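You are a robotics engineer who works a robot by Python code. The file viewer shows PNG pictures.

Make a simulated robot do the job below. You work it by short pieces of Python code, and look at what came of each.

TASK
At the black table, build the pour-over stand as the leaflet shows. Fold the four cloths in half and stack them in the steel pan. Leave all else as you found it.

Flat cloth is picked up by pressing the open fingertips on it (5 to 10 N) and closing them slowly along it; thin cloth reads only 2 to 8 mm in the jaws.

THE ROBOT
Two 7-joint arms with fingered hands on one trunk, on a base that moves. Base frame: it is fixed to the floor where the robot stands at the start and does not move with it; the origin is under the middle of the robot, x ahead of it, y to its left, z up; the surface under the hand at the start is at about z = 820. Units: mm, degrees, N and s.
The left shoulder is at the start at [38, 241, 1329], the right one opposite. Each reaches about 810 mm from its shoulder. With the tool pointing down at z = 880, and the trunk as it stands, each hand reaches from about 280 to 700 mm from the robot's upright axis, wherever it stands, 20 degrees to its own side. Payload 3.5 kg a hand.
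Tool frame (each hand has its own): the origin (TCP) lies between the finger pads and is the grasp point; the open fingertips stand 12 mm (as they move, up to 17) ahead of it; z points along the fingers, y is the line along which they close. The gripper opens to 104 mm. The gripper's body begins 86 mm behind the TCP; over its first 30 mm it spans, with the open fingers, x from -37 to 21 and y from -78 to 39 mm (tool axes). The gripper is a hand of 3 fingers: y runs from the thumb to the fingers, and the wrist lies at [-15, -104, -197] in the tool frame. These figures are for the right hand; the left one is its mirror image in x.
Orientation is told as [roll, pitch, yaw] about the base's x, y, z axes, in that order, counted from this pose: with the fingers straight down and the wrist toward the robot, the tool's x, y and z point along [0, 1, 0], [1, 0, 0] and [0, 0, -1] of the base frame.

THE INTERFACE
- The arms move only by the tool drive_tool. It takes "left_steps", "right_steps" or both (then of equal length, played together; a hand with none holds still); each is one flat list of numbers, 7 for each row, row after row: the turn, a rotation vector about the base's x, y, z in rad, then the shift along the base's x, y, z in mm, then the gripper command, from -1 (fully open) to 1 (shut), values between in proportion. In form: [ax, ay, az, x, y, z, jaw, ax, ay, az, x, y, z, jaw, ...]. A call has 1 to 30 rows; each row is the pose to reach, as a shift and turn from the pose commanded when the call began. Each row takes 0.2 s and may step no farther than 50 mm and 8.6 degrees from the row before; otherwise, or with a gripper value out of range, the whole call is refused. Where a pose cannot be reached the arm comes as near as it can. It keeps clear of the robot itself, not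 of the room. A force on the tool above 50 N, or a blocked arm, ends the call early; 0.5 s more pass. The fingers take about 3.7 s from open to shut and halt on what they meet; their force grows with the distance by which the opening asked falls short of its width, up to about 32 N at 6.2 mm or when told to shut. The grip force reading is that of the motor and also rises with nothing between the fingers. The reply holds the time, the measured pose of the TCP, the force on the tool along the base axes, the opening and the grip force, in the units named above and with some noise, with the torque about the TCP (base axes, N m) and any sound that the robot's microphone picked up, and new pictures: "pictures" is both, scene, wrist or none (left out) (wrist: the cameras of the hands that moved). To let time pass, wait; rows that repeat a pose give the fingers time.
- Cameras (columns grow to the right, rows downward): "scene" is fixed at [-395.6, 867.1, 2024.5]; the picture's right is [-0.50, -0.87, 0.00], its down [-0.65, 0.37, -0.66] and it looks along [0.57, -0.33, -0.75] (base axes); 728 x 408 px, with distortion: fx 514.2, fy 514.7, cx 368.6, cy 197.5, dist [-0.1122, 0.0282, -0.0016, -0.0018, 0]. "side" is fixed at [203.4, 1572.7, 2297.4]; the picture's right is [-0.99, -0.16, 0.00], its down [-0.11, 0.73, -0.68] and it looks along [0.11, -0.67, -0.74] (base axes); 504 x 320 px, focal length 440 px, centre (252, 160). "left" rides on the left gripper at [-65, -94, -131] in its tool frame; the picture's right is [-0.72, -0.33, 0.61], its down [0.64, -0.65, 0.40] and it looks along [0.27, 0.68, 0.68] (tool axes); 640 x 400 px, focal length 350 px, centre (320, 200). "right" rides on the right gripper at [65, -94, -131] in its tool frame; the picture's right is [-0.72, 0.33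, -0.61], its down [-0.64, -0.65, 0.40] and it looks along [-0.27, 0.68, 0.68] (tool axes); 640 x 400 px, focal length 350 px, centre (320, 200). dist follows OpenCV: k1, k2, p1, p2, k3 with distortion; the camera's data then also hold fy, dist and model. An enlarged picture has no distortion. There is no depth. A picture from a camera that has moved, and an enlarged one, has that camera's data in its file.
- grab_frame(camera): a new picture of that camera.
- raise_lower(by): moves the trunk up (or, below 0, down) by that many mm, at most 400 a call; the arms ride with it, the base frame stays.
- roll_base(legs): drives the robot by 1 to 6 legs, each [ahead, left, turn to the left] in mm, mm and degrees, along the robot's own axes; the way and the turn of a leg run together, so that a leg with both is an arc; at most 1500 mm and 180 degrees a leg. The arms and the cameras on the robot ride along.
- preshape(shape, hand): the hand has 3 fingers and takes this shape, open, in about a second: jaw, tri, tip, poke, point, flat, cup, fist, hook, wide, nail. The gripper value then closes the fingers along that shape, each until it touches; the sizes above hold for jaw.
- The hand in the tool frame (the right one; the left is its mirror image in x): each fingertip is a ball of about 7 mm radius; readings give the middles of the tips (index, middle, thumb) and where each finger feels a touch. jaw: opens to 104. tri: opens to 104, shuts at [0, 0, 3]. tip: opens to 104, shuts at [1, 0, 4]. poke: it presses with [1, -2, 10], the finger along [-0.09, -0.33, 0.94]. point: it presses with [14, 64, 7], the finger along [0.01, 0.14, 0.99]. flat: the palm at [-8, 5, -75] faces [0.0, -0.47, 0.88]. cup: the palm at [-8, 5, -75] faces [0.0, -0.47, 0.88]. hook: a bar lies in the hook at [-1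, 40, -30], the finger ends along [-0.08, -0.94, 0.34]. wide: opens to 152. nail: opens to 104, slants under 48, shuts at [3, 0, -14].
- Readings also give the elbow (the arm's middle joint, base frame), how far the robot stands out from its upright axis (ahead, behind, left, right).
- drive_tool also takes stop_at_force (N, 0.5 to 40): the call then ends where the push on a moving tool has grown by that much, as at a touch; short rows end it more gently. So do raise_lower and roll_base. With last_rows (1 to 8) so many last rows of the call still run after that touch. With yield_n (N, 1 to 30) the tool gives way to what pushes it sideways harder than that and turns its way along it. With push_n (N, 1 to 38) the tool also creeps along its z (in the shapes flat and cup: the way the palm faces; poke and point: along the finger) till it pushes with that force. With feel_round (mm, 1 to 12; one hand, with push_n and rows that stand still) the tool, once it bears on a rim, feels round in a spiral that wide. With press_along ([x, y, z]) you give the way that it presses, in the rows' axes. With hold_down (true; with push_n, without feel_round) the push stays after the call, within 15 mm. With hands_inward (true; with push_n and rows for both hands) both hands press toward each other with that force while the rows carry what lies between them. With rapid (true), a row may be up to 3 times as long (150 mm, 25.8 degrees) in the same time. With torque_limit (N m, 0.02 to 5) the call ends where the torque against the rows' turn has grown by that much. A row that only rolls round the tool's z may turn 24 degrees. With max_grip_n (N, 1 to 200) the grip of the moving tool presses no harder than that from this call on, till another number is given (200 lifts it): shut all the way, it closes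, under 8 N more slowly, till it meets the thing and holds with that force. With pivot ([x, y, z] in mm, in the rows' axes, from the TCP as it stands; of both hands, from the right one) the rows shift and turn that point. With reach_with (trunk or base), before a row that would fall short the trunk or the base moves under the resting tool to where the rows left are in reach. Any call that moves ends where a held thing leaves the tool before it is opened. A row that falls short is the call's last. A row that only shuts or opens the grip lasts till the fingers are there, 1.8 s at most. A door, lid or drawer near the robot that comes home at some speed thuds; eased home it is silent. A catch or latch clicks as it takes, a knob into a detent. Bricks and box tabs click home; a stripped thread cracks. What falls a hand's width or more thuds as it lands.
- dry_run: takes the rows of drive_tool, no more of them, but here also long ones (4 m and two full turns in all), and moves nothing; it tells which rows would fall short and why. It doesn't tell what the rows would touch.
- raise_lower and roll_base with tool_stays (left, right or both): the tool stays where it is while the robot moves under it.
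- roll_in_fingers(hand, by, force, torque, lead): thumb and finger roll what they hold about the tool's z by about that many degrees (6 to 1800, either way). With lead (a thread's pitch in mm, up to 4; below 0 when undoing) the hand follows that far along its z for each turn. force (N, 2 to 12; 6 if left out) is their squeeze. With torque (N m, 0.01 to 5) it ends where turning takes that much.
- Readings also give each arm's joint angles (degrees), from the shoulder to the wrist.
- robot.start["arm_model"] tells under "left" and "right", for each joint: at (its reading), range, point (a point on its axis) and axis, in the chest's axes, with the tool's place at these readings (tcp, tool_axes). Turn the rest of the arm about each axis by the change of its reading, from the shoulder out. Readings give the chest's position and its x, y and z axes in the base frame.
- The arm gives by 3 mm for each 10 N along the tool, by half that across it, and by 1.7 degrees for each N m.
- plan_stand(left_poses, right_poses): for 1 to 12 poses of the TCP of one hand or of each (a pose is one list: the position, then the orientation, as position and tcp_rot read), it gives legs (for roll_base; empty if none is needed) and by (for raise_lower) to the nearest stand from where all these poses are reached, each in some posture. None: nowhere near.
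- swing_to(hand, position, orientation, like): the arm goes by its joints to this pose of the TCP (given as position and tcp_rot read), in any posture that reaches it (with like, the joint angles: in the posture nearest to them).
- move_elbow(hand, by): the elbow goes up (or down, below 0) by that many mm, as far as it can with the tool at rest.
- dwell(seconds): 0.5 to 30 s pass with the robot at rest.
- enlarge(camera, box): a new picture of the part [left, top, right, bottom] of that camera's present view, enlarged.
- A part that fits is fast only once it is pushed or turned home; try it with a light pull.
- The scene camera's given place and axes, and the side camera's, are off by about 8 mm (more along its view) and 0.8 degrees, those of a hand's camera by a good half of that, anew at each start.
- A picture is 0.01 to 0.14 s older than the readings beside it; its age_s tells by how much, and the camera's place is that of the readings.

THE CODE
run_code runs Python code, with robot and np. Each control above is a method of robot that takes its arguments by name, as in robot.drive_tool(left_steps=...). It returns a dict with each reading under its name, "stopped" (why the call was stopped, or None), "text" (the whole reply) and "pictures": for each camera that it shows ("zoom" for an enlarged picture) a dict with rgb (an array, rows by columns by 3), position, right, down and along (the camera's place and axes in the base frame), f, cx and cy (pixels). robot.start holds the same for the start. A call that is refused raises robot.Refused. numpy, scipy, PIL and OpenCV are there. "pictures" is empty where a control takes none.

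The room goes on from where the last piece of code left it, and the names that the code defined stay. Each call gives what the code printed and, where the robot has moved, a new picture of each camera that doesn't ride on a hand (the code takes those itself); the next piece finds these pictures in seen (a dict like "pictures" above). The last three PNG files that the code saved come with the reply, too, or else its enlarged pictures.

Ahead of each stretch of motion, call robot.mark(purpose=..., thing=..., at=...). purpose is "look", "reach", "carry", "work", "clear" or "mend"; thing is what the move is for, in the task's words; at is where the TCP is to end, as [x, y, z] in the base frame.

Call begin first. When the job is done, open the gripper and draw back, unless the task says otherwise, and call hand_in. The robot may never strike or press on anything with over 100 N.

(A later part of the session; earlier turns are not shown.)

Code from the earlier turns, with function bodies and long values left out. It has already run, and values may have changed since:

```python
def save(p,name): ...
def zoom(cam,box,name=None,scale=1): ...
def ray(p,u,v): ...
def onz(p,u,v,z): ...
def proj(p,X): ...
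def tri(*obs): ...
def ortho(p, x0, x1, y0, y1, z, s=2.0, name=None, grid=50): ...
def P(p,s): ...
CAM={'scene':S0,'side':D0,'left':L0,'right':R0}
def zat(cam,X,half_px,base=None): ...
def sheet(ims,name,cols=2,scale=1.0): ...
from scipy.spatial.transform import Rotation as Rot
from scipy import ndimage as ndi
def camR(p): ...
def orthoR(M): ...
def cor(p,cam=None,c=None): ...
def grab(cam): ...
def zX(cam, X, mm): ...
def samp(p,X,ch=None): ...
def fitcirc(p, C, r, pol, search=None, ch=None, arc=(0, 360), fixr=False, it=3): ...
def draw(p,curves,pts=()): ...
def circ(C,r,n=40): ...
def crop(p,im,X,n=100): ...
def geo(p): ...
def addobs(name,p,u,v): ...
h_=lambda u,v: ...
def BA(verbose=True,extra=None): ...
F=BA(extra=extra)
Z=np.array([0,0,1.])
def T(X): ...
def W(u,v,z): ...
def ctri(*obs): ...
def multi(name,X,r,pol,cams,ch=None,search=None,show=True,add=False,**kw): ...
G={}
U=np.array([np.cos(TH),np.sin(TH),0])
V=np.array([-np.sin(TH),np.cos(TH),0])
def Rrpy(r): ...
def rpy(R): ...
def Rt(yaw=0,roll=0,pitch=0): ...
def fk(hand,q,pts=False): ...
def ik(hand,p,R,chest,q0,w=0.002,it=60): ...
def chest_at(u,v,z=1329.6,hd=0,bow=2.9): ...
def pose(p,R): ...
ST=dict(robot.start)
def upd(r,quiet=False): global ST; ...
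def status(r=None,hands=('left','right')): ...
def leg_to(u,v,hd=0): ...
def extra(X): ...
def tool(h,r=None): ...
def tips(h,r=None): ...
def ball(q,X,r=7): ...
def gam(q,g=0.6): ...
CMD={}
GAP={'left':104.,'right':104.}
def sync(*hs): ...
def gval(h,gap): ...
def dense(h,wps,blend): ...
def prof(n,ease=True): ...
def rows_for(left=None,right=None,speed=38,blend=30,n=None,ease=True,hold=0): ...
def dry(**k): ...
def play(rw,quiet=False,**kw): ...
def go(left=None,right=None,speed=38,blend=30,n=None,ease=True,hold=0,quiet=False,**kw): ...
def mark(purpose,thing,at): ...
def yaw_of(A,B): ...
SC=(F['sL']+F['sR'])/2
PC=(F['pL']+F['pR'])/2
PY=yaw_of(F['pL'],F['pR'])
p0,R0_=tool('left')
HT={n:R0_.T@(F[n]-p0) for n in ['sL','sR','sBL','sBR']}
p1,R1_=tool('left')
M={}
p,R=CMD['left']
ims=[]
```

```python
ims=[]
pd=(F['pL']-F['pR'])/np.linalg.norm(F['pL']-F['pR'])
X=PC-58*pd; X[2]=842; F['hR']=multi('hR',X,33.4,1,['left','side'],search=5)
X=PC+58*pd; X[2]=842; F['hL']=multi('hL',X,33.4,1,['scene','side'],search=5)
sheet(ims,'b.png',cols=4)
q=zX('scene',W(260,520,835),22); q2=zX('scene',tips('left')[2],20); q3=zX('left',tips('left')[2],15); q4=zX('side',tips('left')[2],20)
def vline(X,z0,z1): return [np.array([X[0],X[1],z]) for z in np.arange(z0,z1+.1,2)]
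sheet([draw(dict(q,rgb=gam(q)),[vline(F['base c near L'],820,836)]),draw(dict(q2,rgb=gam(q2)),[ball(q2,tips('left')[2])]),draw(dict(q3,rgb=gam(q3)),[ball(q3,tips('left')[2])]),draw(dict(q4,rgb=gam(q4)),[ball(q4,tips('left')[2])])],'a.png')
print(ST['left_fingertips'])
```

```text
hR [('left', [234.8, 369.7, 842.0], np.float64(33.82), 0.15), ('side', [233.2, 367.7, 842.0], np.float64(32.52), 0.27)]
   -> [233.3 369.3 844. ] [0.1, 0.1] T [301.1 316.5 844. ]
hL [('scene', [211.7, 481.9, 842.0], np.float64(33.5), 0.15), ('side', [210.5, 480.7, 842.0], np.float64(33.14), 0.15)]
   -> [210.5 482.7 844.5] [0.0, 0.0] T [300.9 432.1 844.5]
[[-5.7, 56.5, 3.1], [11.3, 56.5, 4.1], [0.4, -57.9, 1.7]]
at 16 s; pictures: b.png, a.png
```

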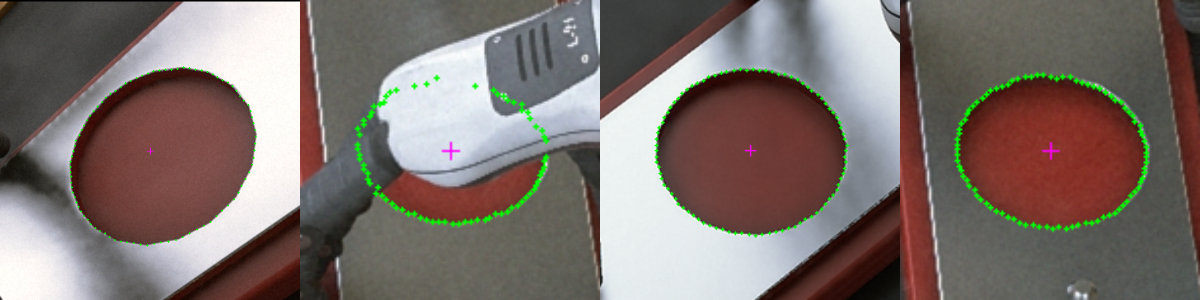

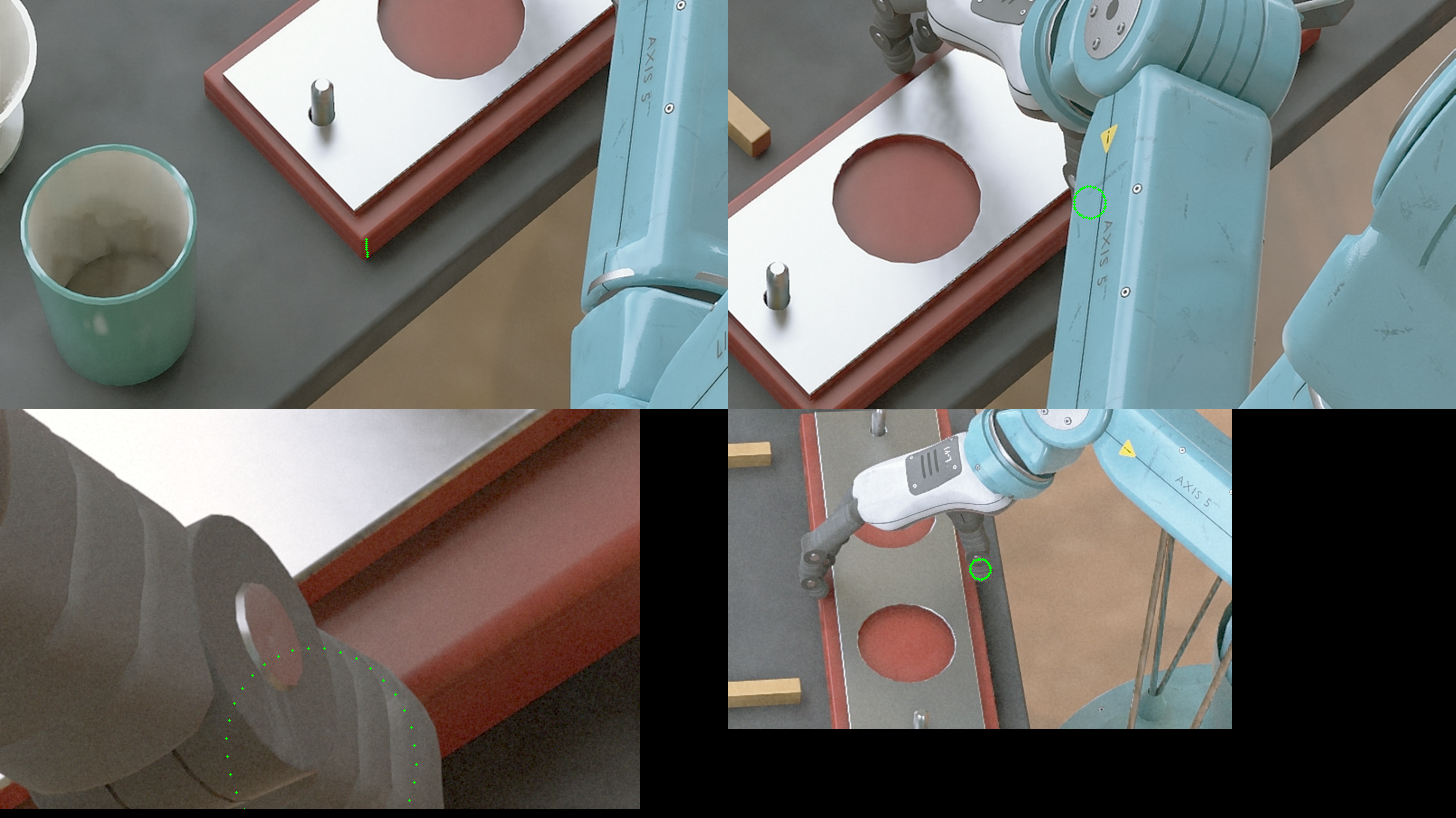

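```python
ims=[]
for n in ['post1','post2']:
    X=np.array([F[n][0],F[n][1],940.]); 
    G[n]=multi(n,X,15,-1,['scene','side'],search=2.5)
    print('tip',F[n])
sheet(ims,'b.png',cols=4)
qs=[]
for n in ['post1','post2']:
  for cam in ['scene','side']:
    q=zX(cam,G[n]-[0,0,45],85); qs.append(crop(q,draw(q,[circ(G[n],15),circ(G[n]-[0,0,120],15),circ(G[n]+[0,0,28],3)]),G[n]-[0,0,45],160))
sheet(qs,'a.png',cols=4,scale=1.1)
```

```text
post1 [('scene', [423.0, 648.6, 940.0], np.float64(14.61), 0.15), ('side', [425.5, 647.9, 940.0], np.float64(16.59), 0.47)]
   -> [425.2 647.6 938.1] [0.9, 0.9] T [543.9 551.7 938.1]
tip [425.6 646.  967.8]
post2 [('scene', [359.6, 726.9, 940.0], np.float64(14.57), 0.13), ('side', [360.7, 727.8, 940.0], np.float64(14.77), 0.16)]
   -> [360.9 726.6 938.2] [0.0, 0.0] T [496.3 641.8 938.2]
tip [360.9 726.4 968. ]
at 16 s; pictures: b.png, a.png
```

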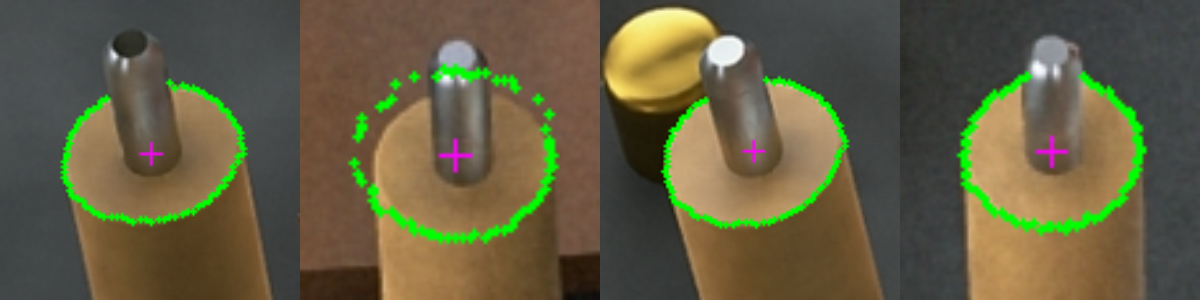

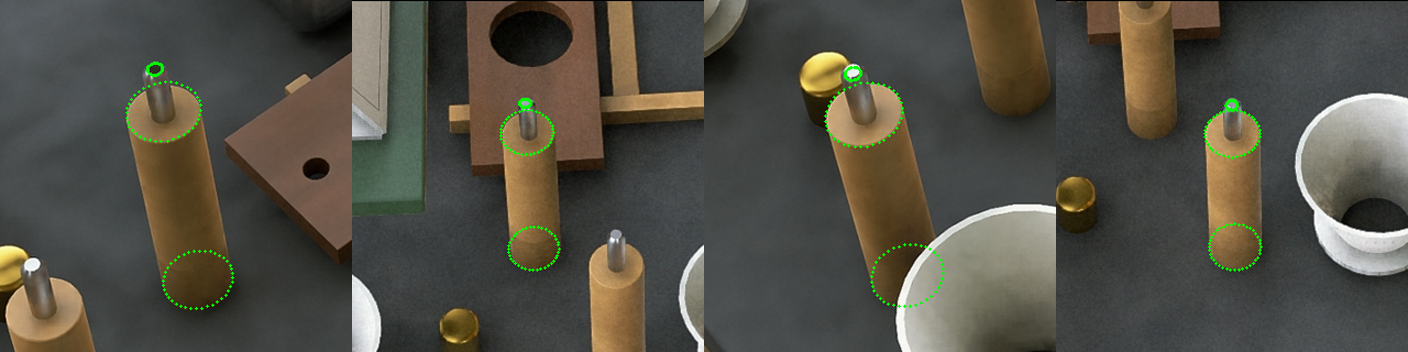

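```python
q=zX('scene',G['post1'],25); G['post1']=fitcirc(q,np.array([424.3,648.1,938.2]),14.7,-1,search=2)[0]; print(T(G['post1']))
sync('left')
g=G['post1']-2.5*V; g[2]=912
mark('reach','first wooden post',g)
k=dict(left=[([PC[0],PC[1],905],Rt(),95),(g-75*V+[0,0,12],Rt(),64),(g,Rt(),60)],blend=40,speed=36)
dry(**k)
r=go(**k); grab('left'); print(ST['left_fingertips'])
q=cor(CAM['left']); sheet([draw(q,[circ(G['post1'],14.7),circ(G['post1']-[0,0,118],14.7)]+[ball(q,t) for t in tips('left')]),zX('side',g,70)],'a.png')
```

```text
[543.  552.7 938.2]
dry: 12 rows; every row is in reach
left fingertips at the last pose, as now bent (base frame): [[480.0, 651.0, 904.0], [478.0, 668.0, 903.0], [367.0, 634.0, 905.0]]
  lag left [-0.6  0.3 -4.9]
t=19.1 stopped: None base [-125.5, 239.5, 11.1] chest [-104.9, 241.5, 1329.6]
  left T [542.5 550.5 907.1] rpy [ 0.1 -0.2  0.1] F [ 0.1 -0.8  0.5] gap 58.7 gf 0.1 elb [ 162.9  610.9 1129. ] q [ 43.  25. -32.  62.  28. -54.  16.]
  ! left joints allow a turn about the tool's z of: [40.0, -70.0]
[[-6.6, 37.0, 3.8], [11.0, 37.5, 3.9], [0.8, -37.3, 2.9]]
at 19 s; pictures: scene, side, a.png
```

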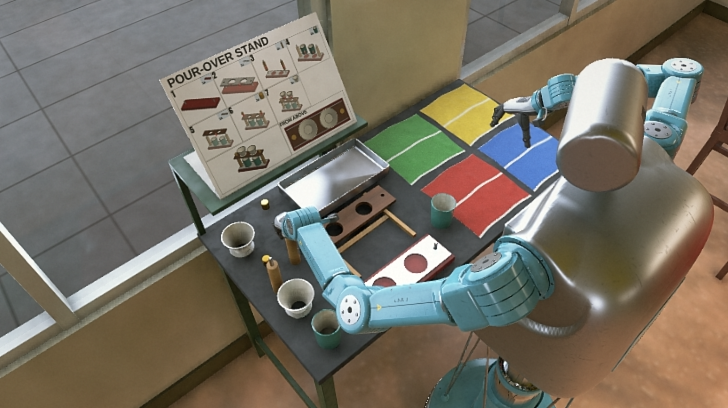

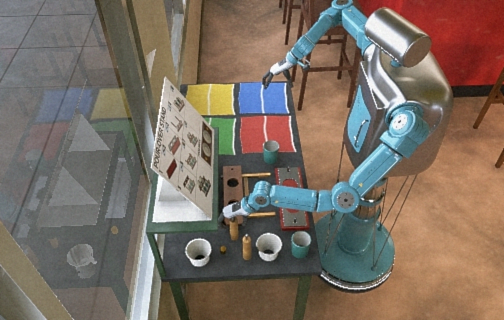

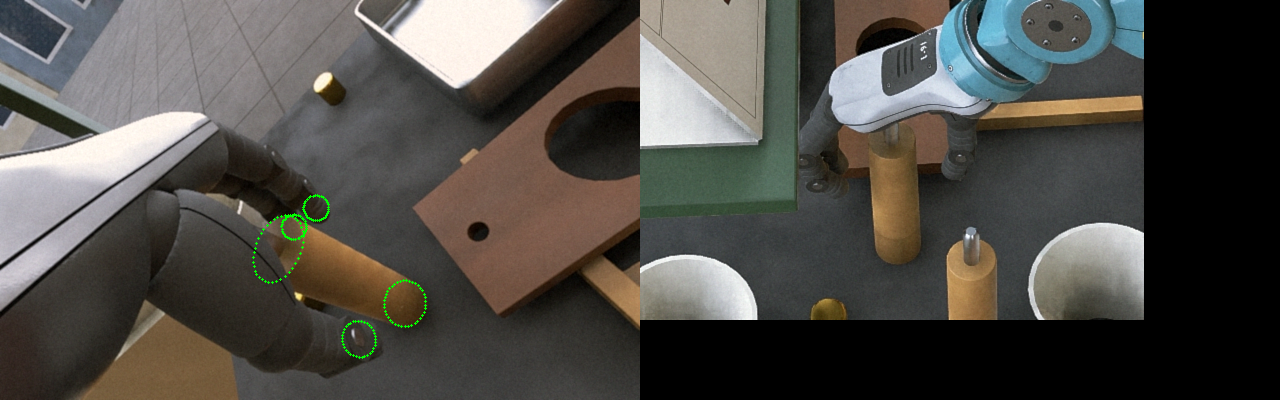

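```python
import re,ast
def sync(*hs):
    for h in hs or ('left','right'):
        p,R=tool(h)
        t=robot.dry_run(**{h+'_steps':[0,0,0,0,0,0,gval(h,GAP[h])]})['text']
        m=re.search(h+r' fingertips at the last pose[^:]*: (\[\[.*?\]\])',t)
        d=(np.array(ast.literal_eval(m.group(1)))-tips(h)).mean(0) if m else np.zeros(3)
        CMD[h]=(p+d,R)
        if np.linalg.norm(d)>1.2: print('  cmd offset',h,T(d))
sync('left'); CMD['left']=(CMD['left'][0],Rt()); print(T(CMD['left'][0]))
ims=[]
print(F['wL']); multi('wL',F['wL'],6,1,['left'],add=True)
qcap=zX('left',G['cap2']-[0,0,12],25); qcap_s=zX('scene',G['cap2']-[0,0,12],25)
def postfit(cam,B,axis,r=14.7,h0=3,h1=60,ch=(1,0,-1),pic=None):
    # silhouette lines of a cylinder with bottom centre B, direction axis; returns planes through the camera that hold the axis
    q=pic or zX(cam,B+axis*(h0+h1)/2,(h1-h0)/2+20); o=q['position']; hs=np.linspace(h0,h1,30); out=[];E=[]
    for hh in hs:
        C=B+axis*hh; d=C-o; s_=np.cross(axis,d); s_/=np.linalg.norm(s_); ee=[]
        for sg in(-1,1):
            rr=np.linspace(r-5,r+5,81); g=samp(q,C+sg*rr[:,None]*s_,ch)
            if np.isnan(g).any(): break
            dg=-ndi.gaussian_filter1d(g,2,order=1); j=dg[3:-3].argmax()+3; ee.append(sg*rr[j]); E.append(C+sg*rr[j]*s_)
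        if len(ee)==2: out.append((hh,(ee[0]+ee[1])/2,(ee[1]-ee[0])/2))
    out=np.array(out); ok=abs(out[:,2]-np.median(out[:,2]))<0.4; c_=np.polyfit(out[ok,0],out[ok,1],1)
    return dict(q=q,s=s_,off=c_[1],slope=c_[0],r=np.median(out[:,2]),n=int(ok.sum()),E=E)
r=go(left=[(None,None,0)],n=1,hold=2); print(ST['left_fingertips'])
grab('left'); B=G['post1']-[0,0,118]
fs=[postfit(c_,B,Z) for c_ in ['left','side']]
for f in fs: print(T(f['s']),round(f['off'],2),round(np.degrees(f['slope']),2),f['r'],f['n'])
sheet([draw(f['q'],[f['E']]) for f in fs]+[draw(q_,[circ(G['cap2'],10.5),circ(G['cap2']-[0,0,26],11)]) for q_ in (qcap,qcap_s)],'a.png')
```

```text
[542.2 550.3 906.8]
[434.7 584.2 844.3]
wL [('left', [434.8, 584.4, 844.3], np.float64(5.94), 0.08)]
t=21.5 stopped: None base [-125.5, 239.5, 11.1] chest [-104.8, 241.6, 1329.6]
  left T [542.3 550.1 906.6] rpy [ 0.1 -0.1  0.1] F [ 0.4 -0.8  0.3] gap 20.2 gf 22.8 elb [ 162.9  610.9 1129. ] q [ 43.  25. -32.  62.  28. -54.  16.]
  ! left_touch: [[-3.7, 13.7, 4.1], [10.5, 15.2, 4.0], [1.0, -13.0, 2.8]] | left joints allow a turn about the tool's z of: [40.0, -70.0]
[[-7.0, 15.8, 4.1], [12.1, 17.6, 4.8], [0.3, -18.5, 2.5]]
[-0.6  0.8  0. ] 2.05 0.05 15.1375 22
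[1. 0. 0.] -1.55 0.51 15.1375 29
at 22 s; pictures: scene, side, a.png
```

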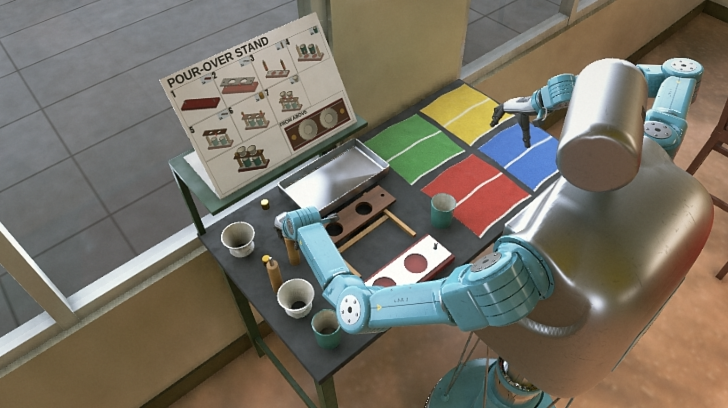

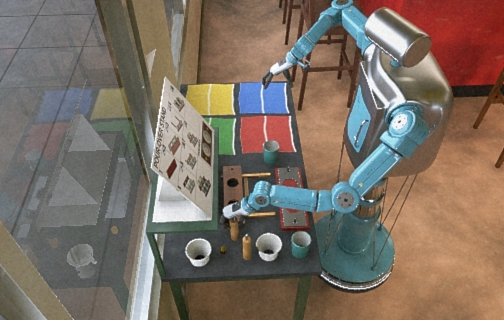

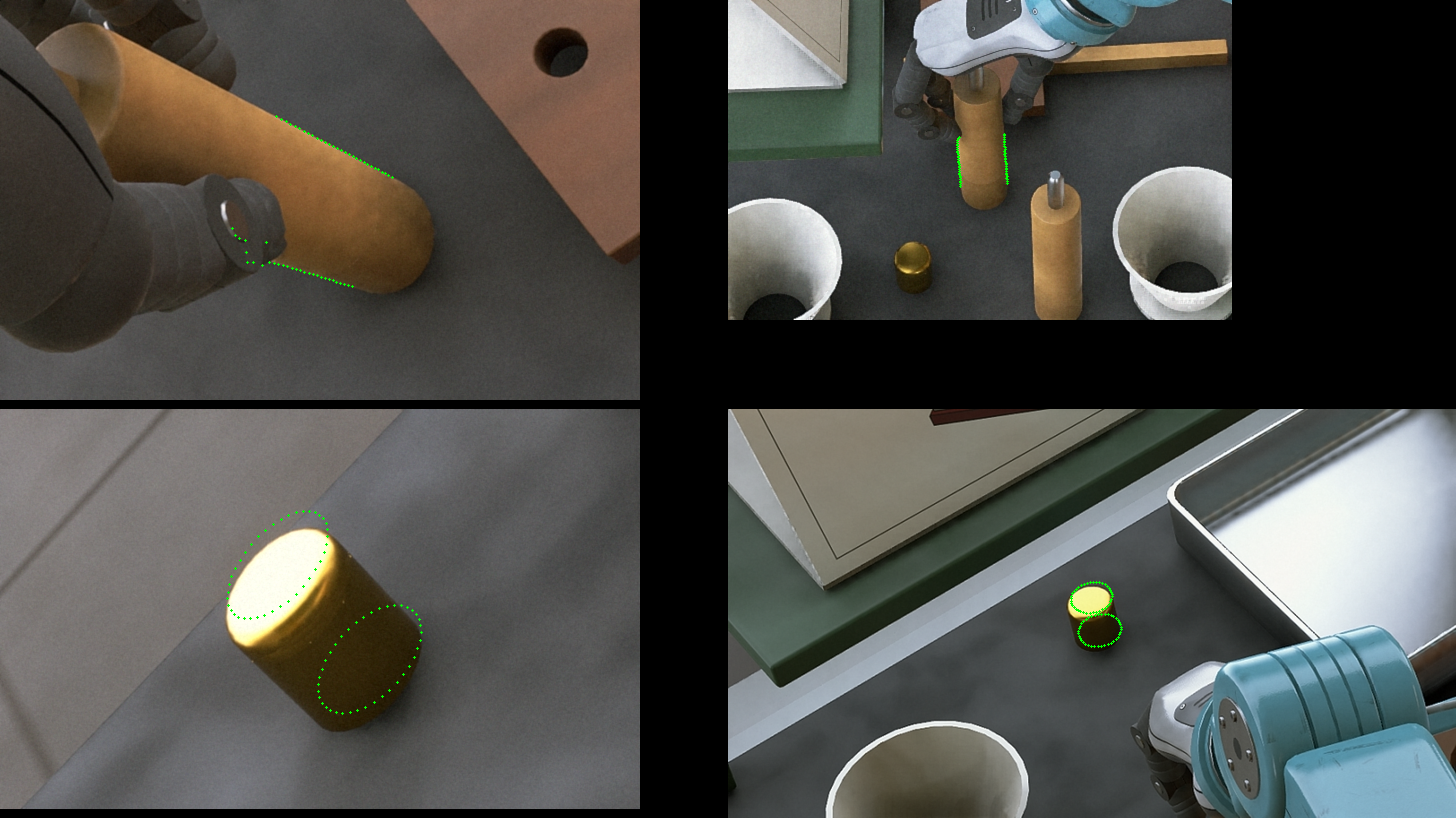

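```python
def solvepost(fs,B):
    A=np.array([f['s'][:2] for f in fs]); d=np.linalg.lstsq(A,np.array([f['off'] for f in fs]),rcond=None)[0]; sl=np.linalg.lstsq(A,np.array([f['slope'] for f in fs]),rcond=None)[0]
    return B+np.r_[d,0],sl
B1,sl=solvepost(fs,B); p0,R0_=tool('left'); Bt=R0_.T@(B1-p0); print(T(B1),Bt)
tg=F['pR']+[0,0,8]-Rt()@Bt
mark('carry','first wooden post',tg-[0,0,34])
p=CMD['left'][0]
r=go(left=[(p+[0,0,60],None,None),(tg+[0,0,14],Rt(),None),(tg,None,None)],speed=34,blend=30)
grab('left'); p1,R1_=tool('left'); B=p1+R1_@Bt
fs=[postfit(c_,B,Z,r=15,h1=45) for c_ in ['left','side','scene']]
for f in fs: print(T(f['s']),round(f['off'],2),round(np.degrees(f['slope']),2),f['r'],f['n'])
print(T(B),T(F['pR']))
sheet([draw(f['q'],[f['E'],circ(B,15),circ(F['pR'],3)]) for f in fs]+[CAM['left']],'a.png')
```

```text
[541.4 554.1 820.2] [ 3.8 -1.  86.4]
t=25.0 stopped: None base [-125.5, 239.6, 11.1] chest [-104.8, 241.6, 1329.7]
  left T [302.1 235.2 965.1] rpy [-0.1  0.   0.1] F [ 0.1 -0.2 -0.1] gap 20.2 gf 32.6 elb [  95.4  487.8 1056. ] q [  26.    3.  -60.  110.  -11. -101.   57.]
  ! left_touch: [[-6.1, 11.9, 3.9], [9.1, 15.1, 3.8], [-0.5, -13.1, 2.6]] | left joints allow a turn about the tool's z of: [240.0, -20.0]
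[-0.6  0.8  0. ] -1.54 0.93 15.0 26
[ 1.  -0.2  0. ] 0.49 0.57 15.0625 30
[0.8 0.6 0. ] 0.31 -2.54 15.21875 6
[301.1 238.8 878.7] [301.3 239.  870.2]
at 25 s; pictures: scene, side, a.png
```

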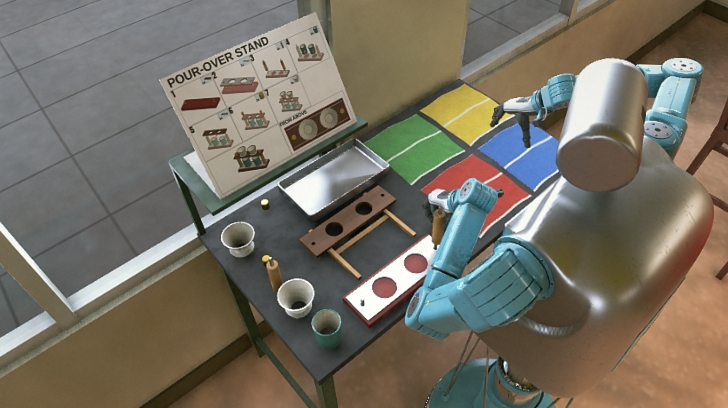

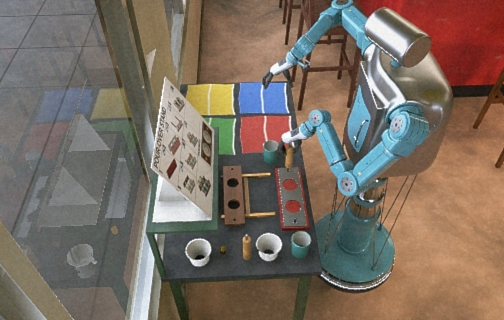

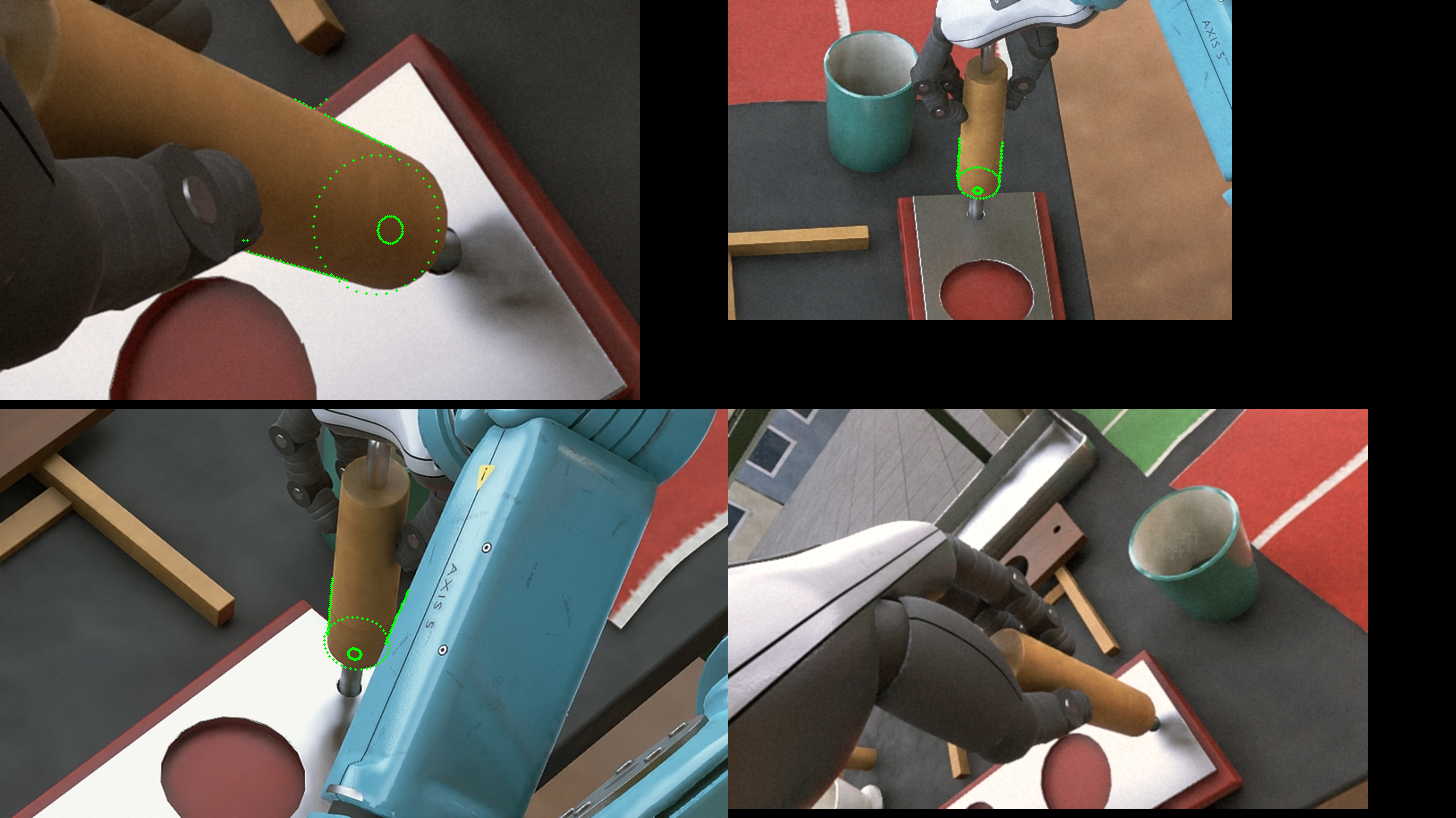

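```python
def align(h,B1,sl,target):
    # tool pose (commanded) that puts held bottom B1 / slope sl upright at target
    p1,R1_=tool(h); ax=np.r_[sl,1]; ax/=np.linalg.norm(ax); dR=Rot.from_rotvec(np.cross(ax,Z)).as_matrix()
    pn=target+dR@(p1-B1)
    return pn,dR@R1_
B1,sl=solvepost(fs[:2],B); print(T(B1),np.degrees(T(np.r_[sl,0])))
pn,Rn=align('left',B1,sl,F['pR']+[0,0,3])
r=go(left=[(pn,Rn,None),(pn-[0,0,31],None,None)],speed=6,blend=1,stop_at_force=10)
print('foot z',tool('left')[0][2]-86.4)
grab('left'); sheet([zX('left',F['pR'],45),zX('side',F['pR'],45)],'a.png')
```

```text
[301.3 237.  878.7] [0.9 1.8 0. ]
  lag left [ 0.6 -0.9  3.3]
t=27.2 stopped: None base [-125.5, 239.5, 11.1] chest [-105.2, 241.4, 1329.9]
  left T [301.4 233.5 931.8] rpy [ 1.3 -1.2  0.2] F [ 0.3 -1.3  6.1] gap 19.8 gf 32.6 elb [  88.2  492.3 1052. ] q [ 24.   4. -63. 106. -14. -96.  61.]
  ! left_touch: [[-1.3, 11.4, 3.0], [11.0, 12.3, 3.1], [-2.5, -13.6, 2.3]] | left joints allow a turn about the tool's z of: [240.0, -20.0]
foot z 845.4
at 27 s; pictures: scene, side, a.png
```

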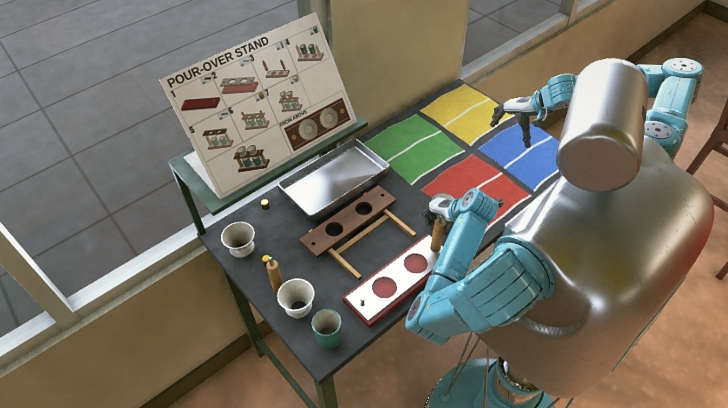

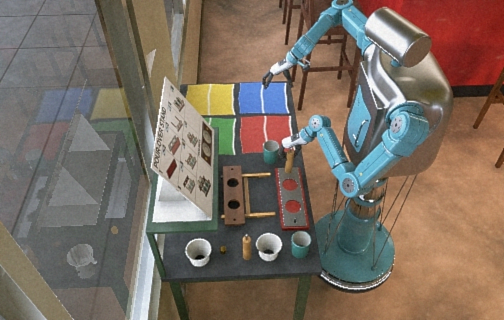

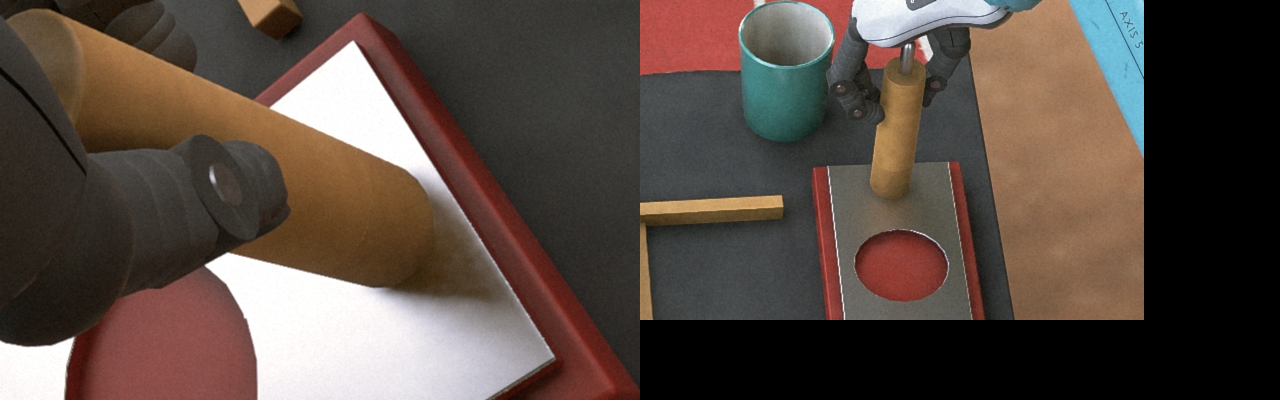

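```python
mark('work','first wooden post',tool('left')[0])
r=go(left=[(CMD['left'][0]-[0,0,6],None,None)],n=3,hold=1)
print(r['text'].split('right_position')[0][-420:])
grab('left'); p1,R1_=tool('left'); B=F['pR'].copy(); B[2]=844.3
fs=[postfit(c_,B,Z,r=15,h1=55) for c_ in ['left','side']]
B1,sl=solvepost(fs,B); print(T(B1),np.degrees(T(np.r_[sl,0])))
sheet([draw(f['q'],[circ(B1,15)]) for f in fs],'a.png')
```

```text
lag left [ 1.2 -2.8  8.3]
t=28.0 stopped: None base [-125.5, 239.5, 11.1] chest [-105.8, 241.1, 1329.9]
  left T [302.  231.5 930.8] rpy [ 1.  -1.4  0.2] F [-0.5 -3.2 16.3] gap 20.2 gf 32.4 elb [  88.   491.3 1052. ] q [ 24.   4. -63. 105. -14. -95.  61.]
  ! left_touch: [[-0.2, 11.4, 2.6], [8.2, 13.7, 3.4], [0.9, -14.1, 2.0]] | left joints allow a turn about the tool's z of: [240.0, -20.0]
 930.8]
left_tcp_rot: [1.0, -1.4, 11.5]
left_contact_force: [0.1, -3.2, 16.3]
left_ft_torque: [0.03, 0.12, 0.13]
left_finger_gap: 20.2
left_finger_force: 32.4
left_shape: jaw
left_fingertips: [[-1.8, 14.3, 3.2], [10.2, 18.5, 2.6], [-1.5, -16.9, 1.4]]
left_touch: [[-0.2, 11.4, 2.6], [8.2, 13.7, 3.4], [0.9, -14.1, 2.0]]
left_joint angles: [24.4, 3.6, -63.0, 105.1, -13.8, -94.9, 60.8]
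left_elbow: [-10.0, 499.0, 1052.0]

[300.5 238.7 844.3] [0.2 0.7 0. ]
at 28 s; pictures: scene, side, a.png
```

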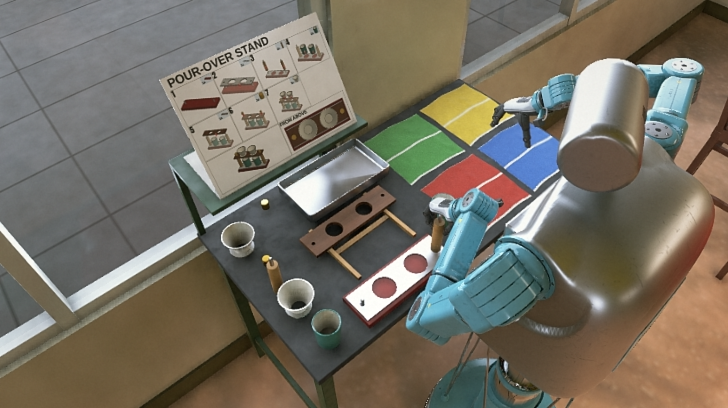

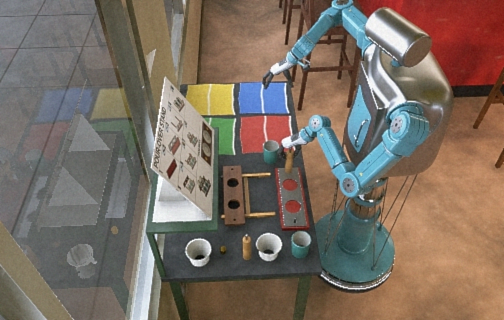

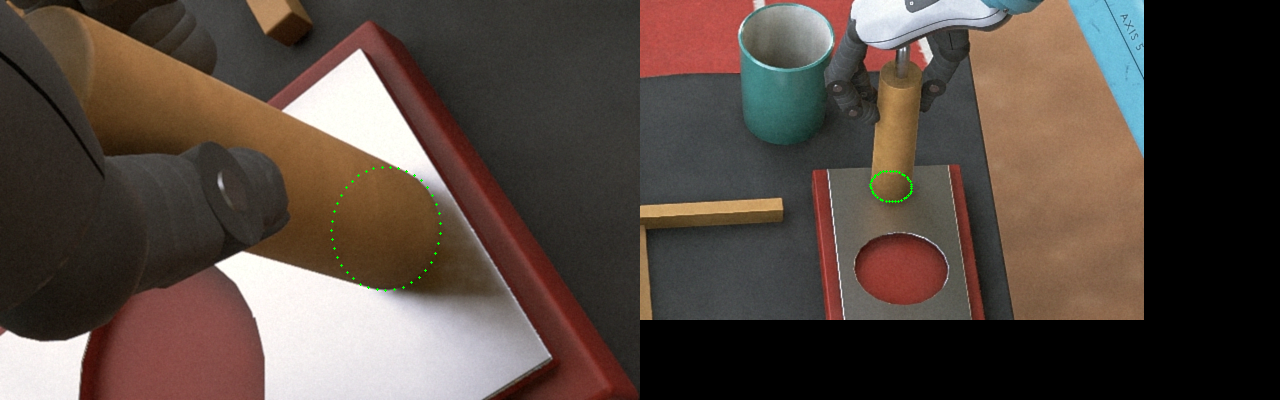

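```python
mark('clear','first wooden post',W(305,290,940))
p,R=tool('left')
r=go(left=[(p+[0,0,0.5]+3*V,None,58)],n=1,hold=0,quiet=True)
r=go(left=[(None,None,58)],n=1,quiet=True) if ST['left_finger_gap']<50 else r
print(ST['left_finger_gap'],ST['clock'])
g=G['post2']-2.5*V+0.5*U; g[2]=914
mark('reach','second wooden post',g)
k=dict(left=[(W(303,300,940),Rt(),58),(g-80*V+[0,0,16],Rt(),58),(g,Rt(),56)],blend=45,speed=38)
if ST['left_finger_gap']>50:
    r=go(**k); grab('left'); print(ST['left_fingertips'])
    q=cor(CAM['left']); sheet([draw(q,[circ(G['post2'],15),circ(G['post2']-[0,0,118],15)]+[ball(q,t) for t in tips('left')]),zX('side',g,70)],'a.png')
    ims=[]; X=F['pR'].copy(); X[2]=992.3; multi('tipR',X,3,-1,['scene','side']); X[2]=962.3; multi('topR',X,15,-1,['scene','side']); sheet(ims,'b.png',cols=4)
```

```text
56.2 29.5
t=32.7 stopped: None base [-125.5, 239.5, 11.1] chest [-104.9, 241.7, 1329.6]
  left T [496.5 639.9 914.5] rpy [ 0.  -0.1  0. ] F [-0.1 -1.   0.1] gap 56.2 gf 0.0 elb [ 115.6  685.6 1145. ] q [ 37.  42. -34.  72.  42. -50.  14.]
  ! left joints allow a turn about the tool's z of: [50.0, -100.0]
[[-5.7, 35.6, 3.9], [11.2, 34.6, 4.3], [0.6, -36.5, 2.6]]
tipR [('scene', [249.9, 292.7, 992.3], np.float64(3.12), 0.07), ('side', [248.8, 293.2, 992.3], np.float64(2.58), 0.28)]
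   -> [249.  293.6 993.3] [0.4, 0.4] T [301.7 239.1 993.3]
topR [('scene', [250.0, 292.8, 962.3], np.float64(14.69), 0.2), ('side', [249.3, 292.1, 962.3], np.float64(14.83), 0.16)]
   -> [249.2 293.5 963.6] [0.1, 0.1] T [301.9 239.  963.6]
at 33 s; pictures: scene, side, a.png, b.png
```

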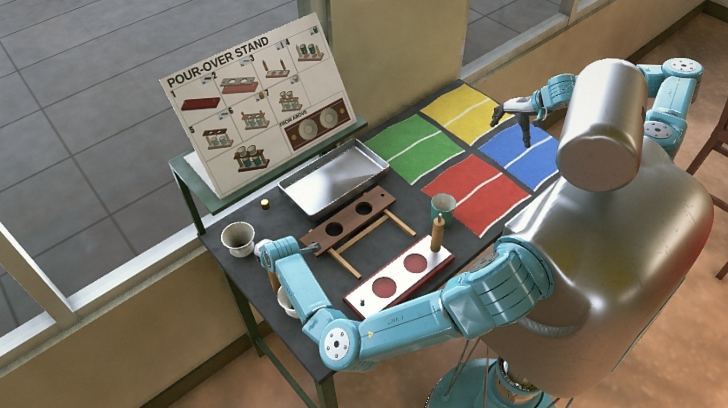

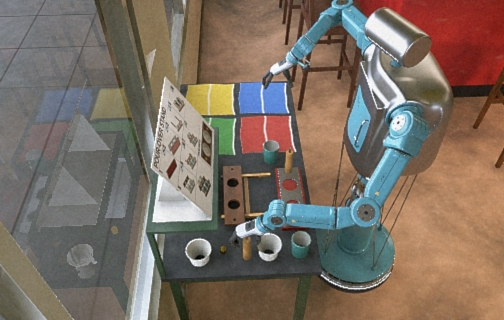

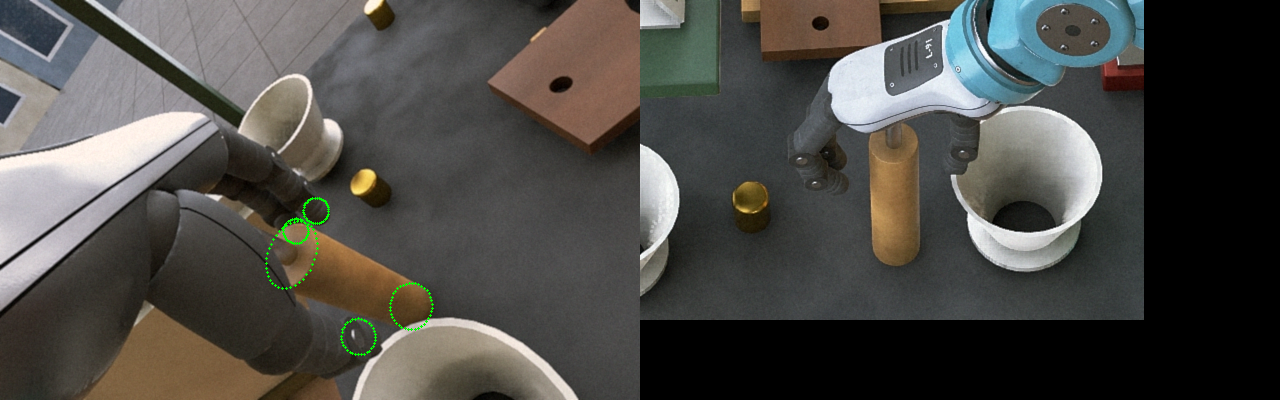

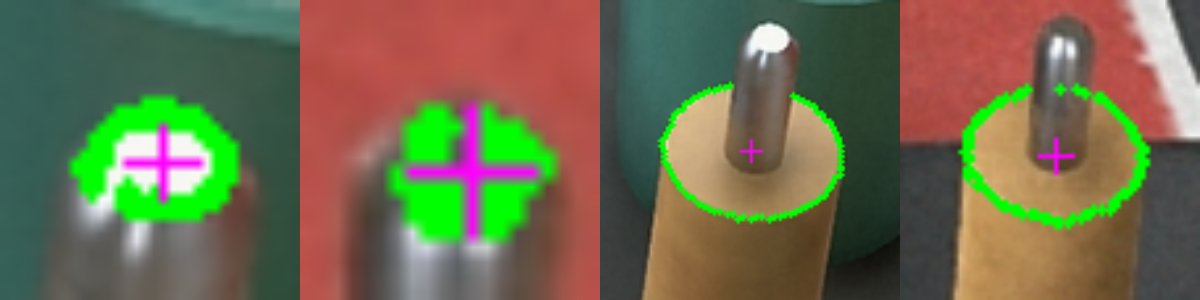

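```python
qc1=zX('left',G['cap1']-[0,0,12],25); qc2=zX('left',G['cap2']-[0,0,12],25); qd1=zX('left',G['drip1']-[0,0,35],65)
r=go(left=[(None,None,0)],n=1,hold=3); print(ST['left_fingertips'])
grab('left'); B=G['post2']-[0,0,119]
fs=[postfit(c_,B,Z,r=15) for c_ in ['left','side']]
B1,sl=solvepost(fs,B); p0,R0_=tool('left'); Bt=R0_.T@(B1-p0); print(T(B1),Bt,np.degrees(T(np.r_[sl,0])))
tg=F['pL']+[0,0,8]-Rt()@Bt
mark('carry','second wooden post',tg-[0,0,34])
p=CMD['left'][0]
k=dict(left=[(p+[0,0,35]-8*V,None,None),(W(470,535,tg[2]+10),None,None),(tg+[0,0,14],Rt(),None),(tg,None,None)],speed=32,blend=30)
rr=dry(**k)
if 'every row' in rr['text'] and 15<ST['left_finger_gap']<32:
    r=go(**k)
    grab('left'); p1,R1_=tool('left'); B=p1+R1_@Bt
    fs=[postfit(c_,B,Z,r=15,h1=55) for c_ in ['left','side','scene']]
    for f in fs: print(T(f['s']),round(f['off'],2),round(np.degrees(f['slope']),2),f['r'],f['n'])
    B1,sl=solvepost(fs[:2],B); print(T(B1),np.degrees(T(np.r_[sl,0])),T(F['pL']))
    sheet([draw(f['q'],[f['E'],circ(B1,15),circ(F['pL'],3)]) for f in fs]+[CAM['left']],'a.png')
```

```text
t=35.3 stopped: None base [-125.5, 239.5, 11.1] chest [-104.9, 241.5, 1329.6]
  left T [496.6 639.3 914.7] rpy [ 0.1 -0.1  0. ] F [ 0.1 -0.9  0.7] gap 20.2 gf 22.1 elb [ 115.6  685.6 1145. ] q [ 37.  42. -34.  72.  42. -51.  14.]
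  ! left_touch: [[-4.5, 13.4, 3.4], [9.0, 12.3, 3.9], [-0.7, -14.8, 3.1]] | left joints allow a turn about the tool's z of: [50.0, -100.0]
[[-6.0, 16.9, 3.8], [11.0, 17.1, 3.8], [-1.6, -20.2, 2.8]]
[493.1 640.4 819.2] [ 0.9 -3.6 95.5] [1.5 1.4 0. ]
dry: 12 rows; every row is in reach
left fingertips at the last pose, as now bent (base frame): [[215.0, 555.0, 970.0], [213.0, 571.0, 970.0], [179.0, 552.0, 971.0]]
t=38.1 stopped: None base [-125.5, 239.5, 11.1] chest [-104.5, 241.6, 1328.7]
  left T [303.7 508.  973.7] rpy [ 0.  -0.1  0.1] F [ 0.1 -0.  -0.6] gap 19.4 gf 32.4 elb [  16.   733.1 1144. ] q [ 11.  54. -34. 133.  19. -77.  54.]
  ! left_touch: [[1.0, 12.2, 3.2], [10.0, 13.3, 3.9], [3.1, -14.5, 2.9]] | left joints allow a turn about the tool's z of: [240.0, -70.0]
[-0.6  0.8  0. ] 3.42 -0.91 16.21875 4
[ 1.  -0.2  0. ] 0.3 -0.02 15.0625 28
[0.6 0.8 0. ] 5.54 -5.13 14.5625 10
[301.7 514.2 878.2] [-0.3 -1.4  0. ] [300.1 508.7 870.2]
at 38 s; pictures: scene, side, a.png
```

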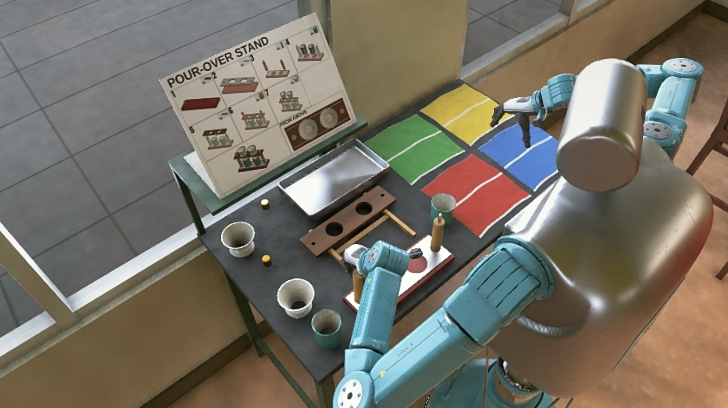

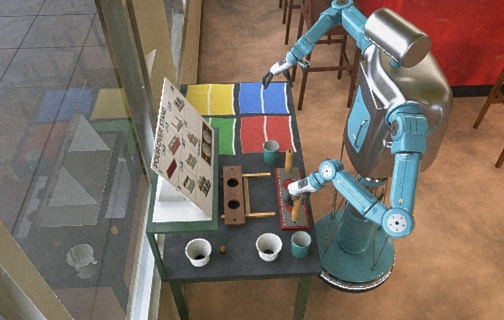

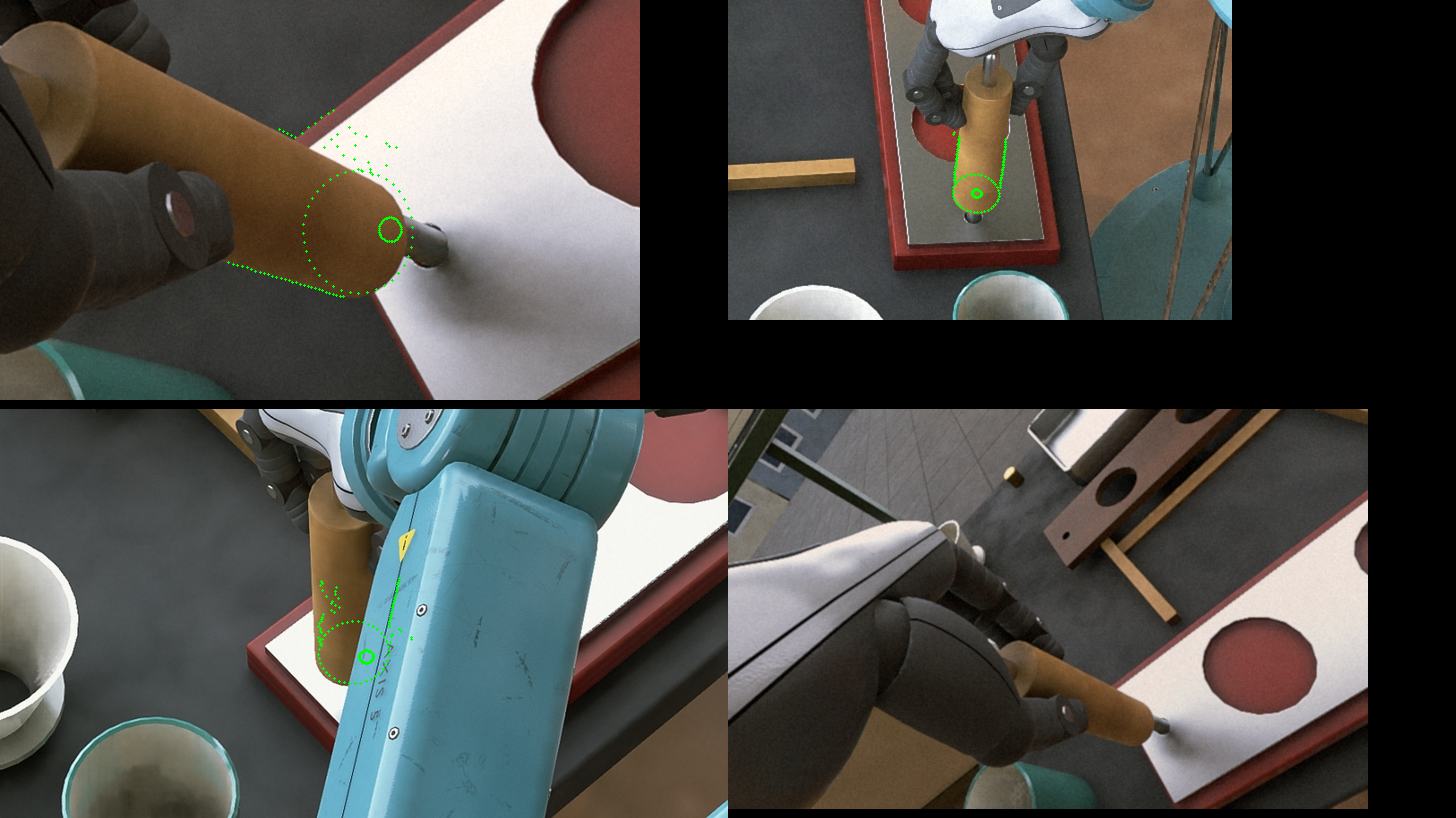

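```python
B=W(301.8,516,878.2)
for it in range(2):
    fs=[postfit(c_,B,Z,r=15,h1=60) for c_ in ['left','side']]
    for f in fs: print(T(f['s']),round(f['off'],2),round(np.degrees(f['slope']),2),f['r'],f['n'])
    B1,sl=solvepost(fs[:2],B); print(T(B1),np.degrees(T(np.r_[sl,0])),T(F['pL'])); B=B1
q=zX('scene',B1+[0,0,50],70); ax=np.r_[sl,1]
sheet([draw(f['q'],[f['E'],circ(B1,15),circ(F['pL'],3),circ(B1+119*ax,15)]) for f in fs]+[draw(q,[circ(B1,15),circ(B1+119*ax,15)])],'a.png')
print(ST['left_fingertips'])
```

```text
[-0.6  0.8  0. ] 0.44 -0.53 15.0 23
[ 1.  -0.2  0. ] 0.21 0.07 14.9375 26
[302.2 516.9 878.2] [-0.1 -0.8  0. ] [300.1 508.7 870.2]
[-0.6  0.8  0. ] -0.05 -0.47 15.125 21
[ 1.  -0.2  0. ] -0.08 0.25 14.9375 26
[302.1 516.7 878.2] [ 0.2 -0.5  0. ] [300.1 508.7 870.2]
[[-1.6, 16.0, 2.8], [11.0, 17.1, 3.8], [2.3, -20.0, 2.7]]
at 38 s; pictures: a.png
```

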